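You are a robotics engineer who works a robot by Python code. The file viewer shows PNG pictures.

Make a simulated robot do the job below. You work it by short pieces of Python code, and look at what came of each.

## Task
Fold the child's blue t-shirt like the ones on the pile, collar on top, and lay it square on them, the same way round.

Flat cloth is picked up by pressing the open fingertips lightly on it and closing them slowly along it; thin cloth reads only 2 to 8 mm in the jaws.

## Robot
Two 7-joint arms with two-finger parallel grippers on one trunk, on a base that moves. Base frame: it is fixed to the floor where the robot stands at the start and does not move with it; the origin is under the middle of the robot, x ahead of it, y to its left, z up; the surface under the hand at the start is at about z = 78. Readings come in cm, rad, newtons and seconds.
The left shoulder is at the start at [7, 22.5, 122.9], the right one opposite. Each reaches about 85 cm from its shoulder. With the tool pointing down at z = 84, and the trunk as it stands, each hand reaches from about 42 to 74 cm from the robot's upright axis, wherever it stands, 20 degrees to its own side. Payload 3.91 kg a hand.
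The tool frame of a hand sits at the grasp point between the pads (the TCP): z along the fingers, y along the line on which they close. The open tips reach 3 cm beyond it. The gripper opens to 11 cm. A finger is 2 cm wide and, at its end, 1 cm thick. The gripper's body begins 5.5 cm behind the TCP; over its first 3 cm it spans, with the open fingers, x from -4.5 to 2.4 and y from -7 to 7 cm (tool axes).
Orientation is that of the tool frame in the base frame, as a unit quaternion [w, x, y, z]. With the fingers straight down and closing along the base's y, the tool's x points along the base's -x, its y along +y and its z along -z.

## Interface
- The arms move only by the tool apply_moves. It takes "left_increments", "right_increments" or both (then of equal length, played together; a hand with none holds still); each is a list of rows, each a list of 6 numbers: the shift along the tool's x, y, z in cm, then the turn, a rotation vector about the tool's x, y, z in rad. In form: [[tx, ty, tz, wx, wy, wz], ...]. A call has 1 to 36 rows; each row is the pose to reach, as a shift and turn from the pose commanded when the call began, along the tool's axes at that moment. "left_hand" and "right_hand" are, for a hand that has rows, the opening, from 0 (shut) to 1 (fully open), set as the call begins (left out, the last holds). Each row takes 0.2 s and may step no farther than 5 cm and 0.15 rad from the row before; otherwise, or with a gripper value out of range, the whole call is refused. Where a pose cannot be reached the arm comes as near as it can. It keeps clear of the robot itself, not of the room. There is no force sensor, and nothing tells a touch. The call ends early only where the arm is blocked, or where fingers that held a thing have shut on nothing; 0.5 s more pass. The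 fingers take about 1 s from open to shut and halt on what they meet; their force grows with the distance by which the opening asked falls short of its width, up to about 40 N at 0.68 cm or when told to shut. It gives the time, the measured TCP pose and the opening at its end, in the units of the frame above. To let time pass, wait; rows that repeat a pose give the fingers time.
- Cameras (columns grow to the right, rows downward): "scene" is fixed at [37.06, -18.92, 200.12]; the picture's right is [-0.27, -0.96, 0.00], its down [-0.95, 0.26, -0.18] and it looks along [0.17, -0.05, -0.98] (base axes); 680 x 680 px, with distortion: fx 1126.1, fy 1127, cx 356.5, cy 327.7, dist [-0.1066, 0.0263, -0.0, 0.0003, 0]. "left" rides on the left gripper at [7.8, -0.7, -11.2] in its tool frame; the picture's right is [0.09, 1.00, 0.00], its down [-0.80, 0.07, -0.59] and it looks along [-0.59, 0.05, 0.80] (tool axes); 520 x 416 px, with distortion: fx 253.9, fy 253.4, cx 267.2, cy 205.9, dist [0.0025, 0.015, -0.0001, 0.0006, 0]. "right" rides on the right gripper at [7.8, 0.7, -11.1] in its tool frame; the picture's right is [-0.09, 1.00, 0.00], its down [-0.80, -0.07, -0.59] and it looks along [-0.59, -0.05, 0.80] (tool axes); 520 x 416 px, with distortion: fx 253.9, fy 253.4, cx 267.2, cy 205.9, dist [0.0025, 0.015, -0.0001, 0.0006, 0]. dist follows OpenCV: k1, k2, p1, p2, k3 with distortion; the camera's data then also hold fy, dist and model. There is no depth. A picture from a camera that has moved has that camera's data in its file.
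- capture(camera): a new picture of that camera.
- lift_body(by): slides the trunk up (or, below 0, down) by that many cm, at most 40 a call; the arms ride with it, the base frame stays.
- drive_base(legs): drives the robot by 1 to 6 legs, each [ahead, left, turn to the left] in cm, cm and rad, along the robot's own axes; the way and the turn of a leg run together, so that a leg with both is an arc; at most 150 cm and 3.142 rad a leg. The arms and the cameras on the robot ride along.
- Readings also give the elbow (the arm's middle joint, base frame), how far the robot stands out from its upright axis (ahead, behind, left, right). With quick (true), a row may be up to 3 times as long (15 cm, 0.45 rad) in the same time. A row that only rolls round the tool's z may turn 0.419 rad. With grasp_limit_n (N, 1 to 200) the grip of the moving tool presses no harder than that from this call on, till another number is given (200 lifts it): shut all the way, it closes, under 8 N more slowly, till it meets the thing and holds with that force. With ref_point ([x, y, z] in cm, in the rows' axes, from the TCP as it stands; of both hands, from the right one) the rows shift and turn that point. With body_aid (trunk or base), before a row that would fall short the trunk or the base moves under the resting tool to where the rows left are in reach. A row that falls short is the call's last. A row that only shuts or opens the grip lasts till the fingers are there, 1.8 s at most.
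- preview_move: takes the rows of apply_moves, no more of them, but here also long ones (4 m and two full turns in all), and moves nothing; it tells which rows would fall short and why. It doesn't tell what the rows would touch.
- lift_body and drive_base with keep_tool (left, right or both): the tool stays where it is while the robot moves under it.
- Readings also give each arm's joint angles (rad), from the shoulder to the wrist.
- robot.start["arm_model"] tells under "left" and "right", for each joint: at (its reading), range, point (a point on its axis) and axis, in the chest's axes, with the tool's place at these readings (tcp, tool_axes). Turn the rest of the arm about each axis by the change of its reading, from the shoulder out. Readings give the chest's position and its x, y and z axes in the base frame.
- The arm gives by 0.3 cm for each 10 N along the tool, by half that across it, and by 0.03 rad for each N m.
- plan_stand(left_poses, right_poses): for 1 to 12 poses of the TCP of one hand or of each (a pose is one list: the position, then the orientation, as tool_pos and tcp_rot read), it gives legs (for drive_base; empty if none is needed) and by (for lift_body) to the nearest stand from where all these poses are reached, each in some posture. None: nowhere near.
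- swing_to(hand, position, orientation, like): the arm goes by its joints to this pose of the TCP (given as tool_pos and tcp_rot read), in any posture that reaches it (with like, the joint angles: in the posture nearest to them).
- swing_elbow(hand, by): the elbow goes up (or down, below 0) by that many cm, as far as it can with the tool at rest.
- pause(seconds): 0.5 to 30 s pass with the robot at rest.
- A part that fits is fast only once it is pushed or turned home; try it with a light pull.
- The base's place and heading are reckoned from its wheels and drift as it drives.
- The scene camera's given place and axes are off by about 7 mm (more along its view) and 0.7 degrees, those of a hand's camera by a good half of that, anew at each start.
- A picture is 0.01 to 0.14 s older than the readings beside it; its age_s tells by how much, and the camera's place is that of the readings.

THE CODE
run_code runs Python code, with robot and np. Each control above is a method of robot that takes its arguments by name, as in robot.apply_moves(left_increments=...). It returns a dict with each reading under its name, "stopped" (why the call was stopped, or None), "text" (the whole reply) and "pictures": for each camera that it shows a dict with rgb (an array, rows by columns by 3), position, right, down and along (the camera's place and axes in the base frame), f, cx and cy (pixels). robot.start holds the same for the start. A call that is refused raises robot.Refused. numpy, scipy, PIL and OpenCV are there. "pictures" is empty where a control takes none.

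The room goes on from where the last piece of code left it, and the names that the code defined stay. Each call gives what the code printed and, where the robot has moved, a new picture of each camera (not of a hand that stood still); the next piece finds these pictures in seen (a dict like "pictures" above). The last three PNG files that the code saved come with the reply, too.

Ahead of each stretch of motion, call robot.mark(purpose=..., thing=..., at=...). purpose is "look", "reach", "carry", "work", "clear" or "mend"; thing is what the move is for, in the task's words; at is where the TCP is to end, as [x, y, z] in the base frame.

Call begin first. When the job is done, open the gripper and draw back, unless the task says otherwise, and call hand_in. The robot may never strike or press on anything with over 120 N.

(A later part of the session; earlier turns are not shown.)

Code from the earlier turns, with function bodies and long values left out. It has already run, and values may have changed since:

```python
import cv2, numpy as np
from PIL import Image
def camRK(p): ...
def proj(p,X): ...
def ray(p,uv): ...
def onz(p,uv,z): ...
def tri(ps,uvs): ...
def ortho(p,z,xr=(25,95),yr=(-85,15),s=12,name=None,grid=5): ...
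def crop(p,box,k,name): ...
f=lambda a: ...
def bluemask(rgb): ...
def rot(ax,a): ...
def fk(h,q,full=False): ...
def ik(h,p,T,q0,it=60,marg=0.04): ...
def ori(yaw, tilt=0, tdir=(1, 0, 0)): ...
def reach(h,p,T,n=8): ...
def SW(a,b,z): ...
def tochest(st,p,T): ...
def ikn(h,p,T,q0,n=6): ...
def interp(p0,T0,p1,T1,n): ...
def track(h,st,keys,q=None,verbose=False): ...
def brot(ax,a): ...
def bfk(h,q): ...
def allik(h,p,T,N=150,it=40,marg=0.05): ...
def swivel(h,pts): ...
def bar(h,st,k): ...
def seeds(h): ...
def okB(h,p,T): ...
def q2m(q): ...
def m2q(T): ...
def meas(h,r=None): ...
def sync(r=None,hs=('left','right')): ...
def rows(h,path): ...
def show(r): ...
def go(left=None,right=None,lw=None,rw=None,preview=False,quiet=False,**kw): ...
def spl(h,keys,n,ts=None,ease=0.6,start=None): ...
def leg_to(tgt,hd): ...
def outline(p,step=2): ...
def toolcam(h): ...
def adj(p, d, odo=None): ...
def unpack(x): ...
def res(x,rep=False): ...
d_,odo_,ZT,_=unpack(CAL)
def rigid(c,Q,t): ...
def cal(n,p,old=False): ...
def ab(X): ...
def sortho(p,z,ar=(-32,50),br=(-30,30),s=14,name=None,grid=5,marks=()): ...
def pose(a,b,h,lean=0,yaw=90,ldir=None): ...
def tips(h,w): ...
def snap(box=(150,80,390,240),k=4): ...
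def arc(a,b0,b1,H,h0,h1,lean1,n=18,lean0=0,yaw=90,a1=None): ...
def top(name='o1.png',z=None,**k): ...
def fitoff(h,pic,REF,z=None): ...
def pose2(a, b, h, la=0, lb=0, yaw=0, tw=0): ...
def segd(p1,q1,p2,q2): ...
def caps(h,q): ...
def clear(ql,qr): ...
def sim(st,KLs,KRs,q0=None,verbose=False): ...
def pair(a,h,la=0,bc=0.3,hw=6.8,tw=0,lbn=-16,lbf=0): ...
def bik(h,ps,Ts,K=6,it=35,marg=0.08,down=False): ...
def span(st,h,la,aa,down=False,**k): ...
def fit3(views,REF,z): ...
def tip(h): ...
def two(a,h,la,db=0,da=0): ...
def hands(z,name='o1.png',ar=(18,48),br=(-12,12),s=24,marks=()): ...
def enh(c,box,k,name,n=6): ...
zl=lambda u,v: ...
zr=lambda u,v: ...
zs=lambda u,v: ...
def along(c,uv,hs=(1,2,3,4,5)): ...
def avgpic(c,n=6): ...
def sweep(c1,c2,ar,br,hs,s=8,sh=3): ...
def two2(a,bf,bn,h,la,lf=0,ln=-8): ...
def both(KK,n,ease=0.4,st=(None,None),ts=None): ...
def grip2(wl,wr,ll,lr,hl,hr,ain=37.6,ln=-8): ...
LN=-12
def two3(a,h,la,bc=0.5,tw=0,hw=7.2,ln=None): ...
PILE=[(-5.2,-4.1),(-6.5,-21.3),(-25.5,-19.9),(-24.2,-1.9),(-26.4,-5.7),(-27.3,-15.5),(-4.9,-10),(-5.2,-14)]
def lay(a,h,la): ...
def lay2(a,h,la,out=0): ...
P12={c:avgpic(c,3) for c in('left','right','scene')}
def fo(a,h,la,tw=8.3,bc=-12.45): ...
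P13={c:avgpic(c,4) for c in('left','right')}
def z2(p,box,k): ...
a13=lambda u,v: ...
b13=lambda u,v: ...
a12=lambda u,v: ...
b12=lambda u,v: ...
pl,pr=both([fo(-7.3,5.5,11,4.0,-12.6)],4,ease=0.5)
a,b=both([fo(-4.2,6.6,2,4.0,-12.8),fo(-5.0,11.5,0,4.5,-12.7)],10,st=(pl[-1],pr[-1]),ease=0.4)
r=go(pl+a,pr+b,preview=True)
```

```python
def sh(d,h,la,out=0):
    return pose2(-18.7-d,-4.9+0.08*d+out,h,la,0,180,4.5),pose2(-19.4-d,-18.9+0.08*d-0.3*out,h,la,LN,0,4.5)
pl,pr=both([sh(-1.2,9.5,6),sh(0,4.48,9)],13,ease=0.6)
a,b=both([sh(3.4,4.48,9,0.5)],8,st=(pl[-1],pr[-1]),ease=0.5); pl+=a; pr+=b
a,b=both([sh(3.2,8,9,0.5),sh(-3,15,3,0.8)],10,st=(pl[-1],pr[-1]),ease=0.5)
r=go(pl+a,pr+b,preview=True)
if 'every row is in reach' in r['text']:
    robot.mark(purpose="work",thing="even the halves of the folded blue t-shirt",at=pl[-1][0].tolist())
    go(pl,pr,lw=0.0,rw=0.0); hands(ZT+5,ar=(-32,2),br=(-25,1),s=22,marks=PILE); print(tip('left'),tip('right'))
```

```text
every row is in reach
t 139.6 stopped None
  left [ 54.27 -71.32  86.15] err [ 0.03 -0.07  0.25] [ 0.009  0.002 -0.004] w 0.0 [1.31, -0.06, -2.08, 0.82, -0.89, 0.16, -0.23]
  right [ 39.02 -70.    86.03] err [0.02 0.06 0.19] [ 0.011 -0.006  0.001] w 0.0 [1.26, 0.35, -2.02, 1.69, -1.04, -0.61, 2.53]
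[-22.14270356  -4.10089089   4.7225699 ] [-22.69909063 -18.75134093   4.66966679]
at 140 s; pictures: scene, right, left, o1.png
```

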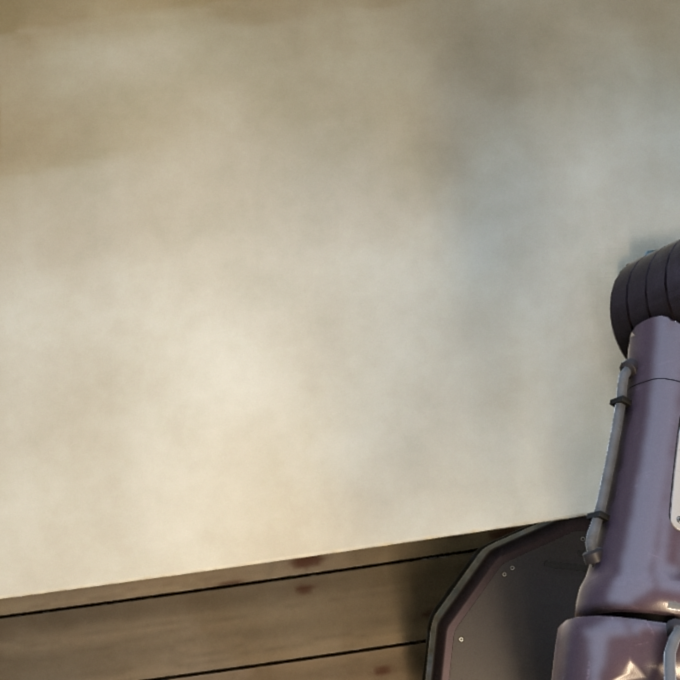

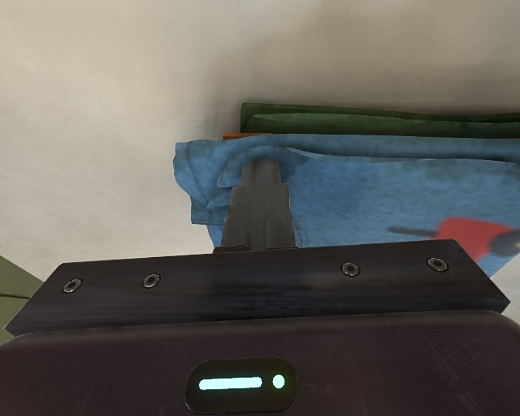

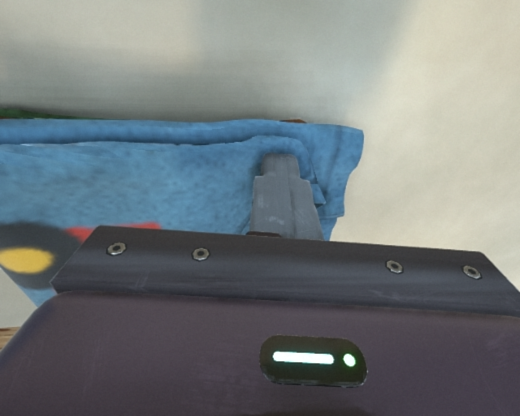

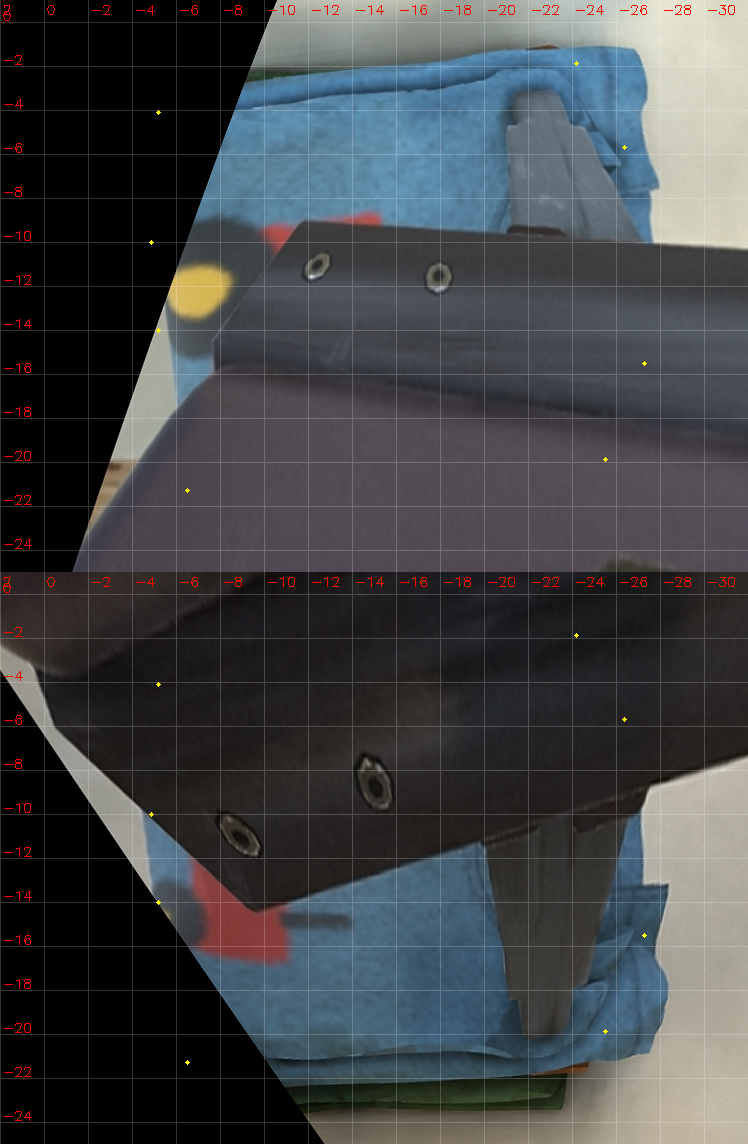

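```python
robot.mark(purpose="clear",thing="folded blue t-shirt on the pile",at=sh(-3,21,0,0.8)[0][0].tolist())
pl,pr=both([sh(3.3,8,9,0.5)],4,ease=0.4)
a,b=both([sh(-3.5,21,0,1.2)],12,st=(pl[-1],pr[-1]),ease=0.5)
r=go(pl+a,pr+b,preview=True)
if 'every row is in reach' in r['text']:
    go(pl,pr,quiet=True); go(a,b,lw=11,rw=11)
    P14={c:avgpic(c,4) for c in('left','right','scene')}
    for c in P14: P14[c]['rgb']=P14[c]['rgb'].clip(0,255).astype(np.uint8)
    Image.fromarray(np.vstack([sortho(P14[c],ZT+5,ar=(-32,2),br=(-25,1),s=22,grid=2,marks=PILE) for c in('left','right')])).save('o1.png')
    crop(P14['left'],(150,50,400,250),4,'c1.png'); crop(P14['right'],(130,20,380,220),4,'c2.png')
```

```text
every row is in reach
t 144.6 stopped None
  left [ 55.21 -65.05 102.44] err [-0.03 -0.16 -0.02] [ 0.004 -0.002  0.001] w 10.98 [1.7, 0.17, -1.98, 1.31, -1.23, 0.21, -0.09]
  right [ 39.14 -63.77 102.34] err [ 0.05 -0.19 -0.05] [ 0.001 -0.001  0.002] w 10.94 [1.61, 0.33, -1.84, 2.03, -1.27, -0.29, 2.92]
at 145 s; pictures: scene, right, left, o1.png, c1.png, c2.png
```

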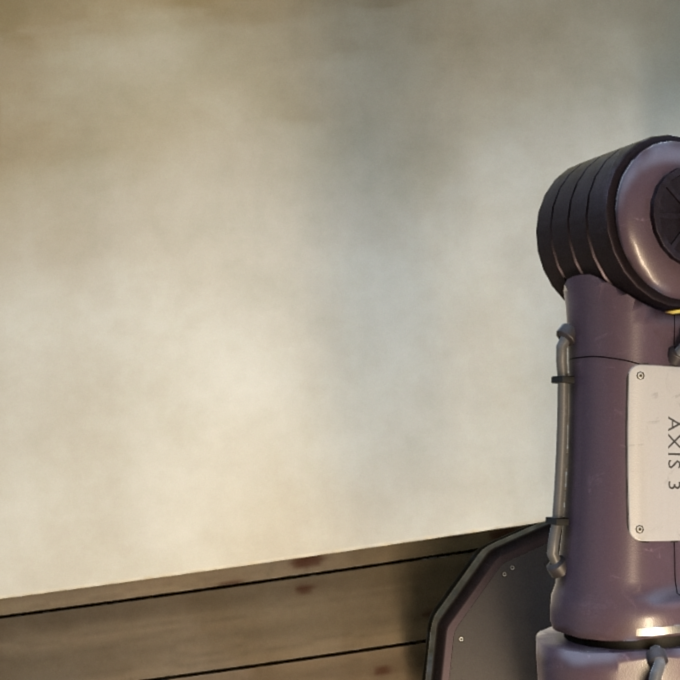

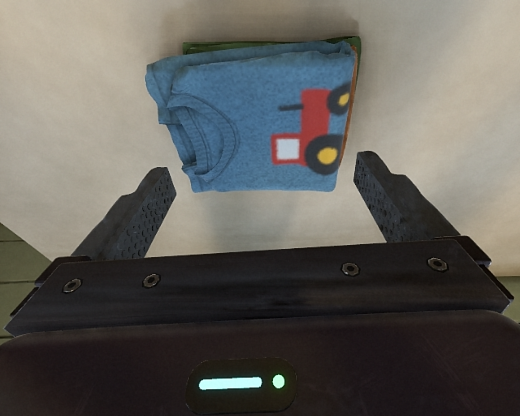

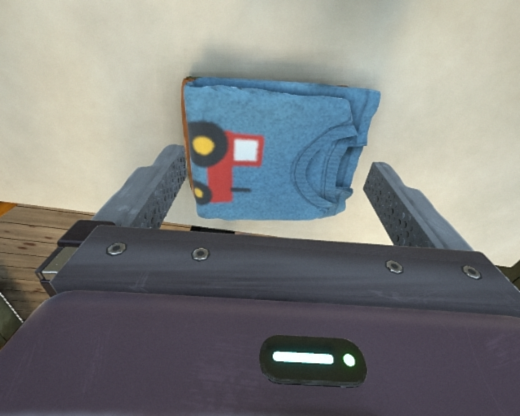

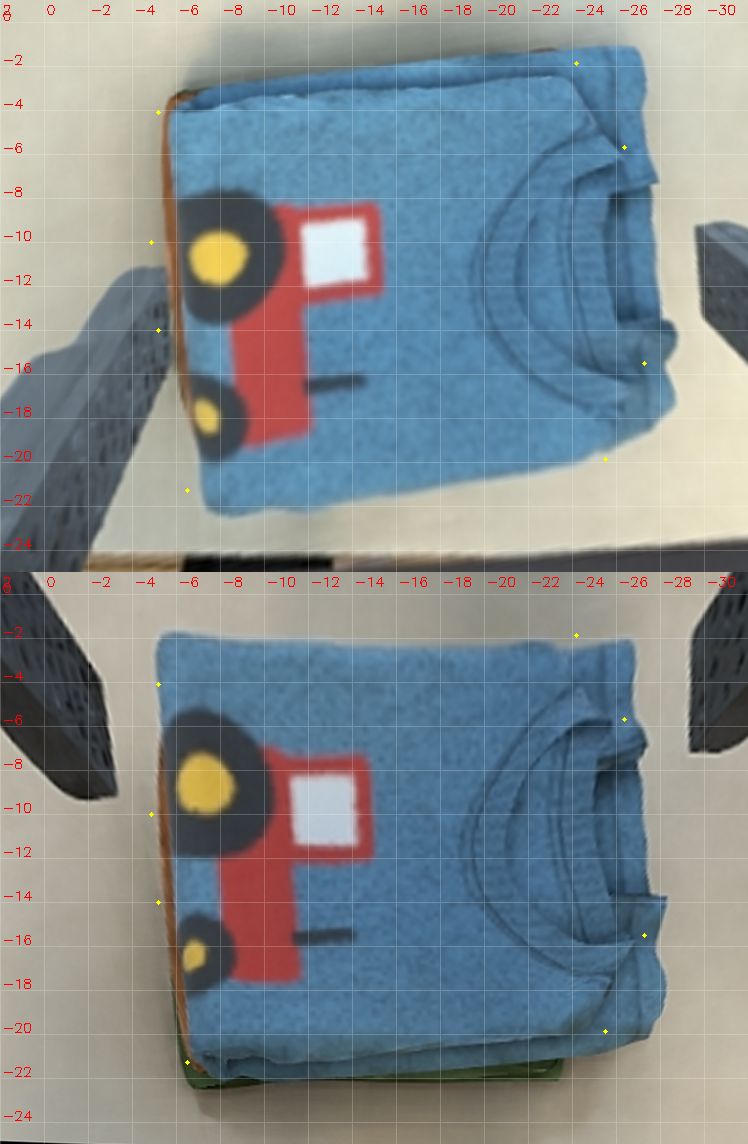

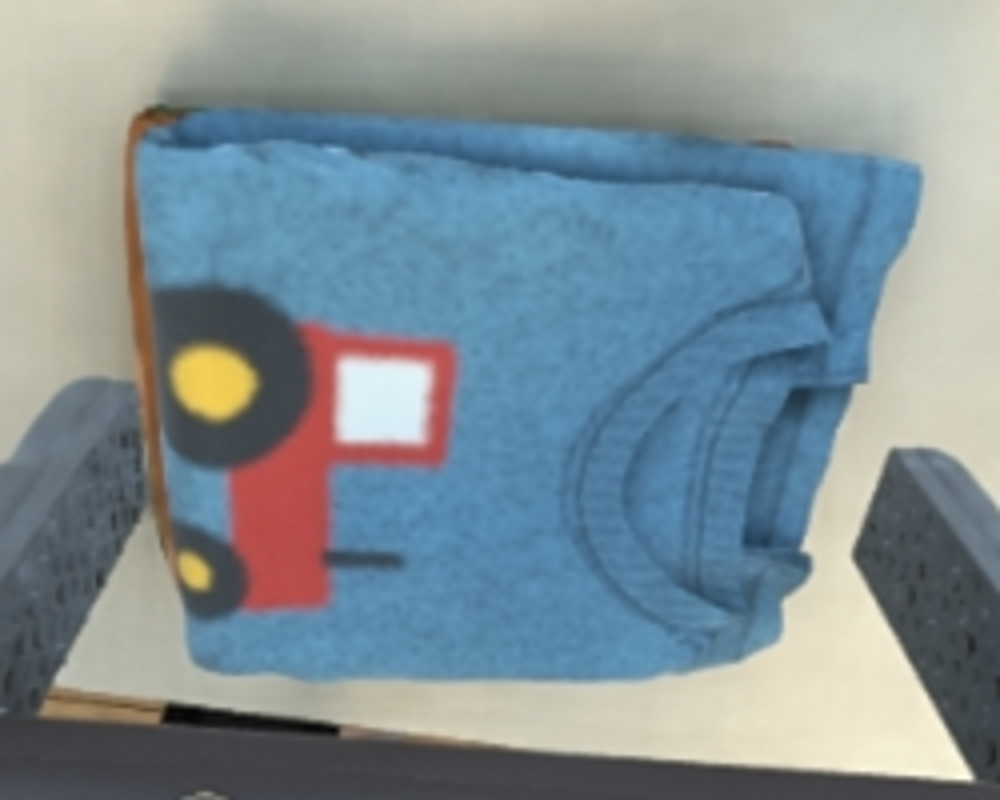

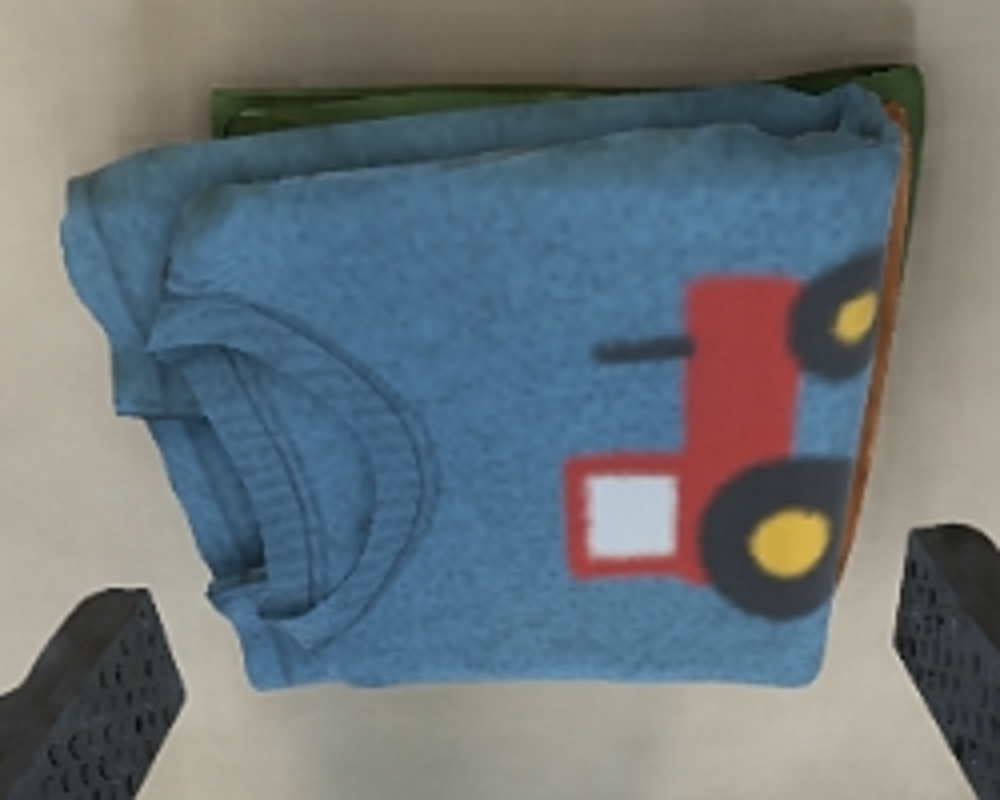

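Request:
hand_in()

```text
Handed in.
```

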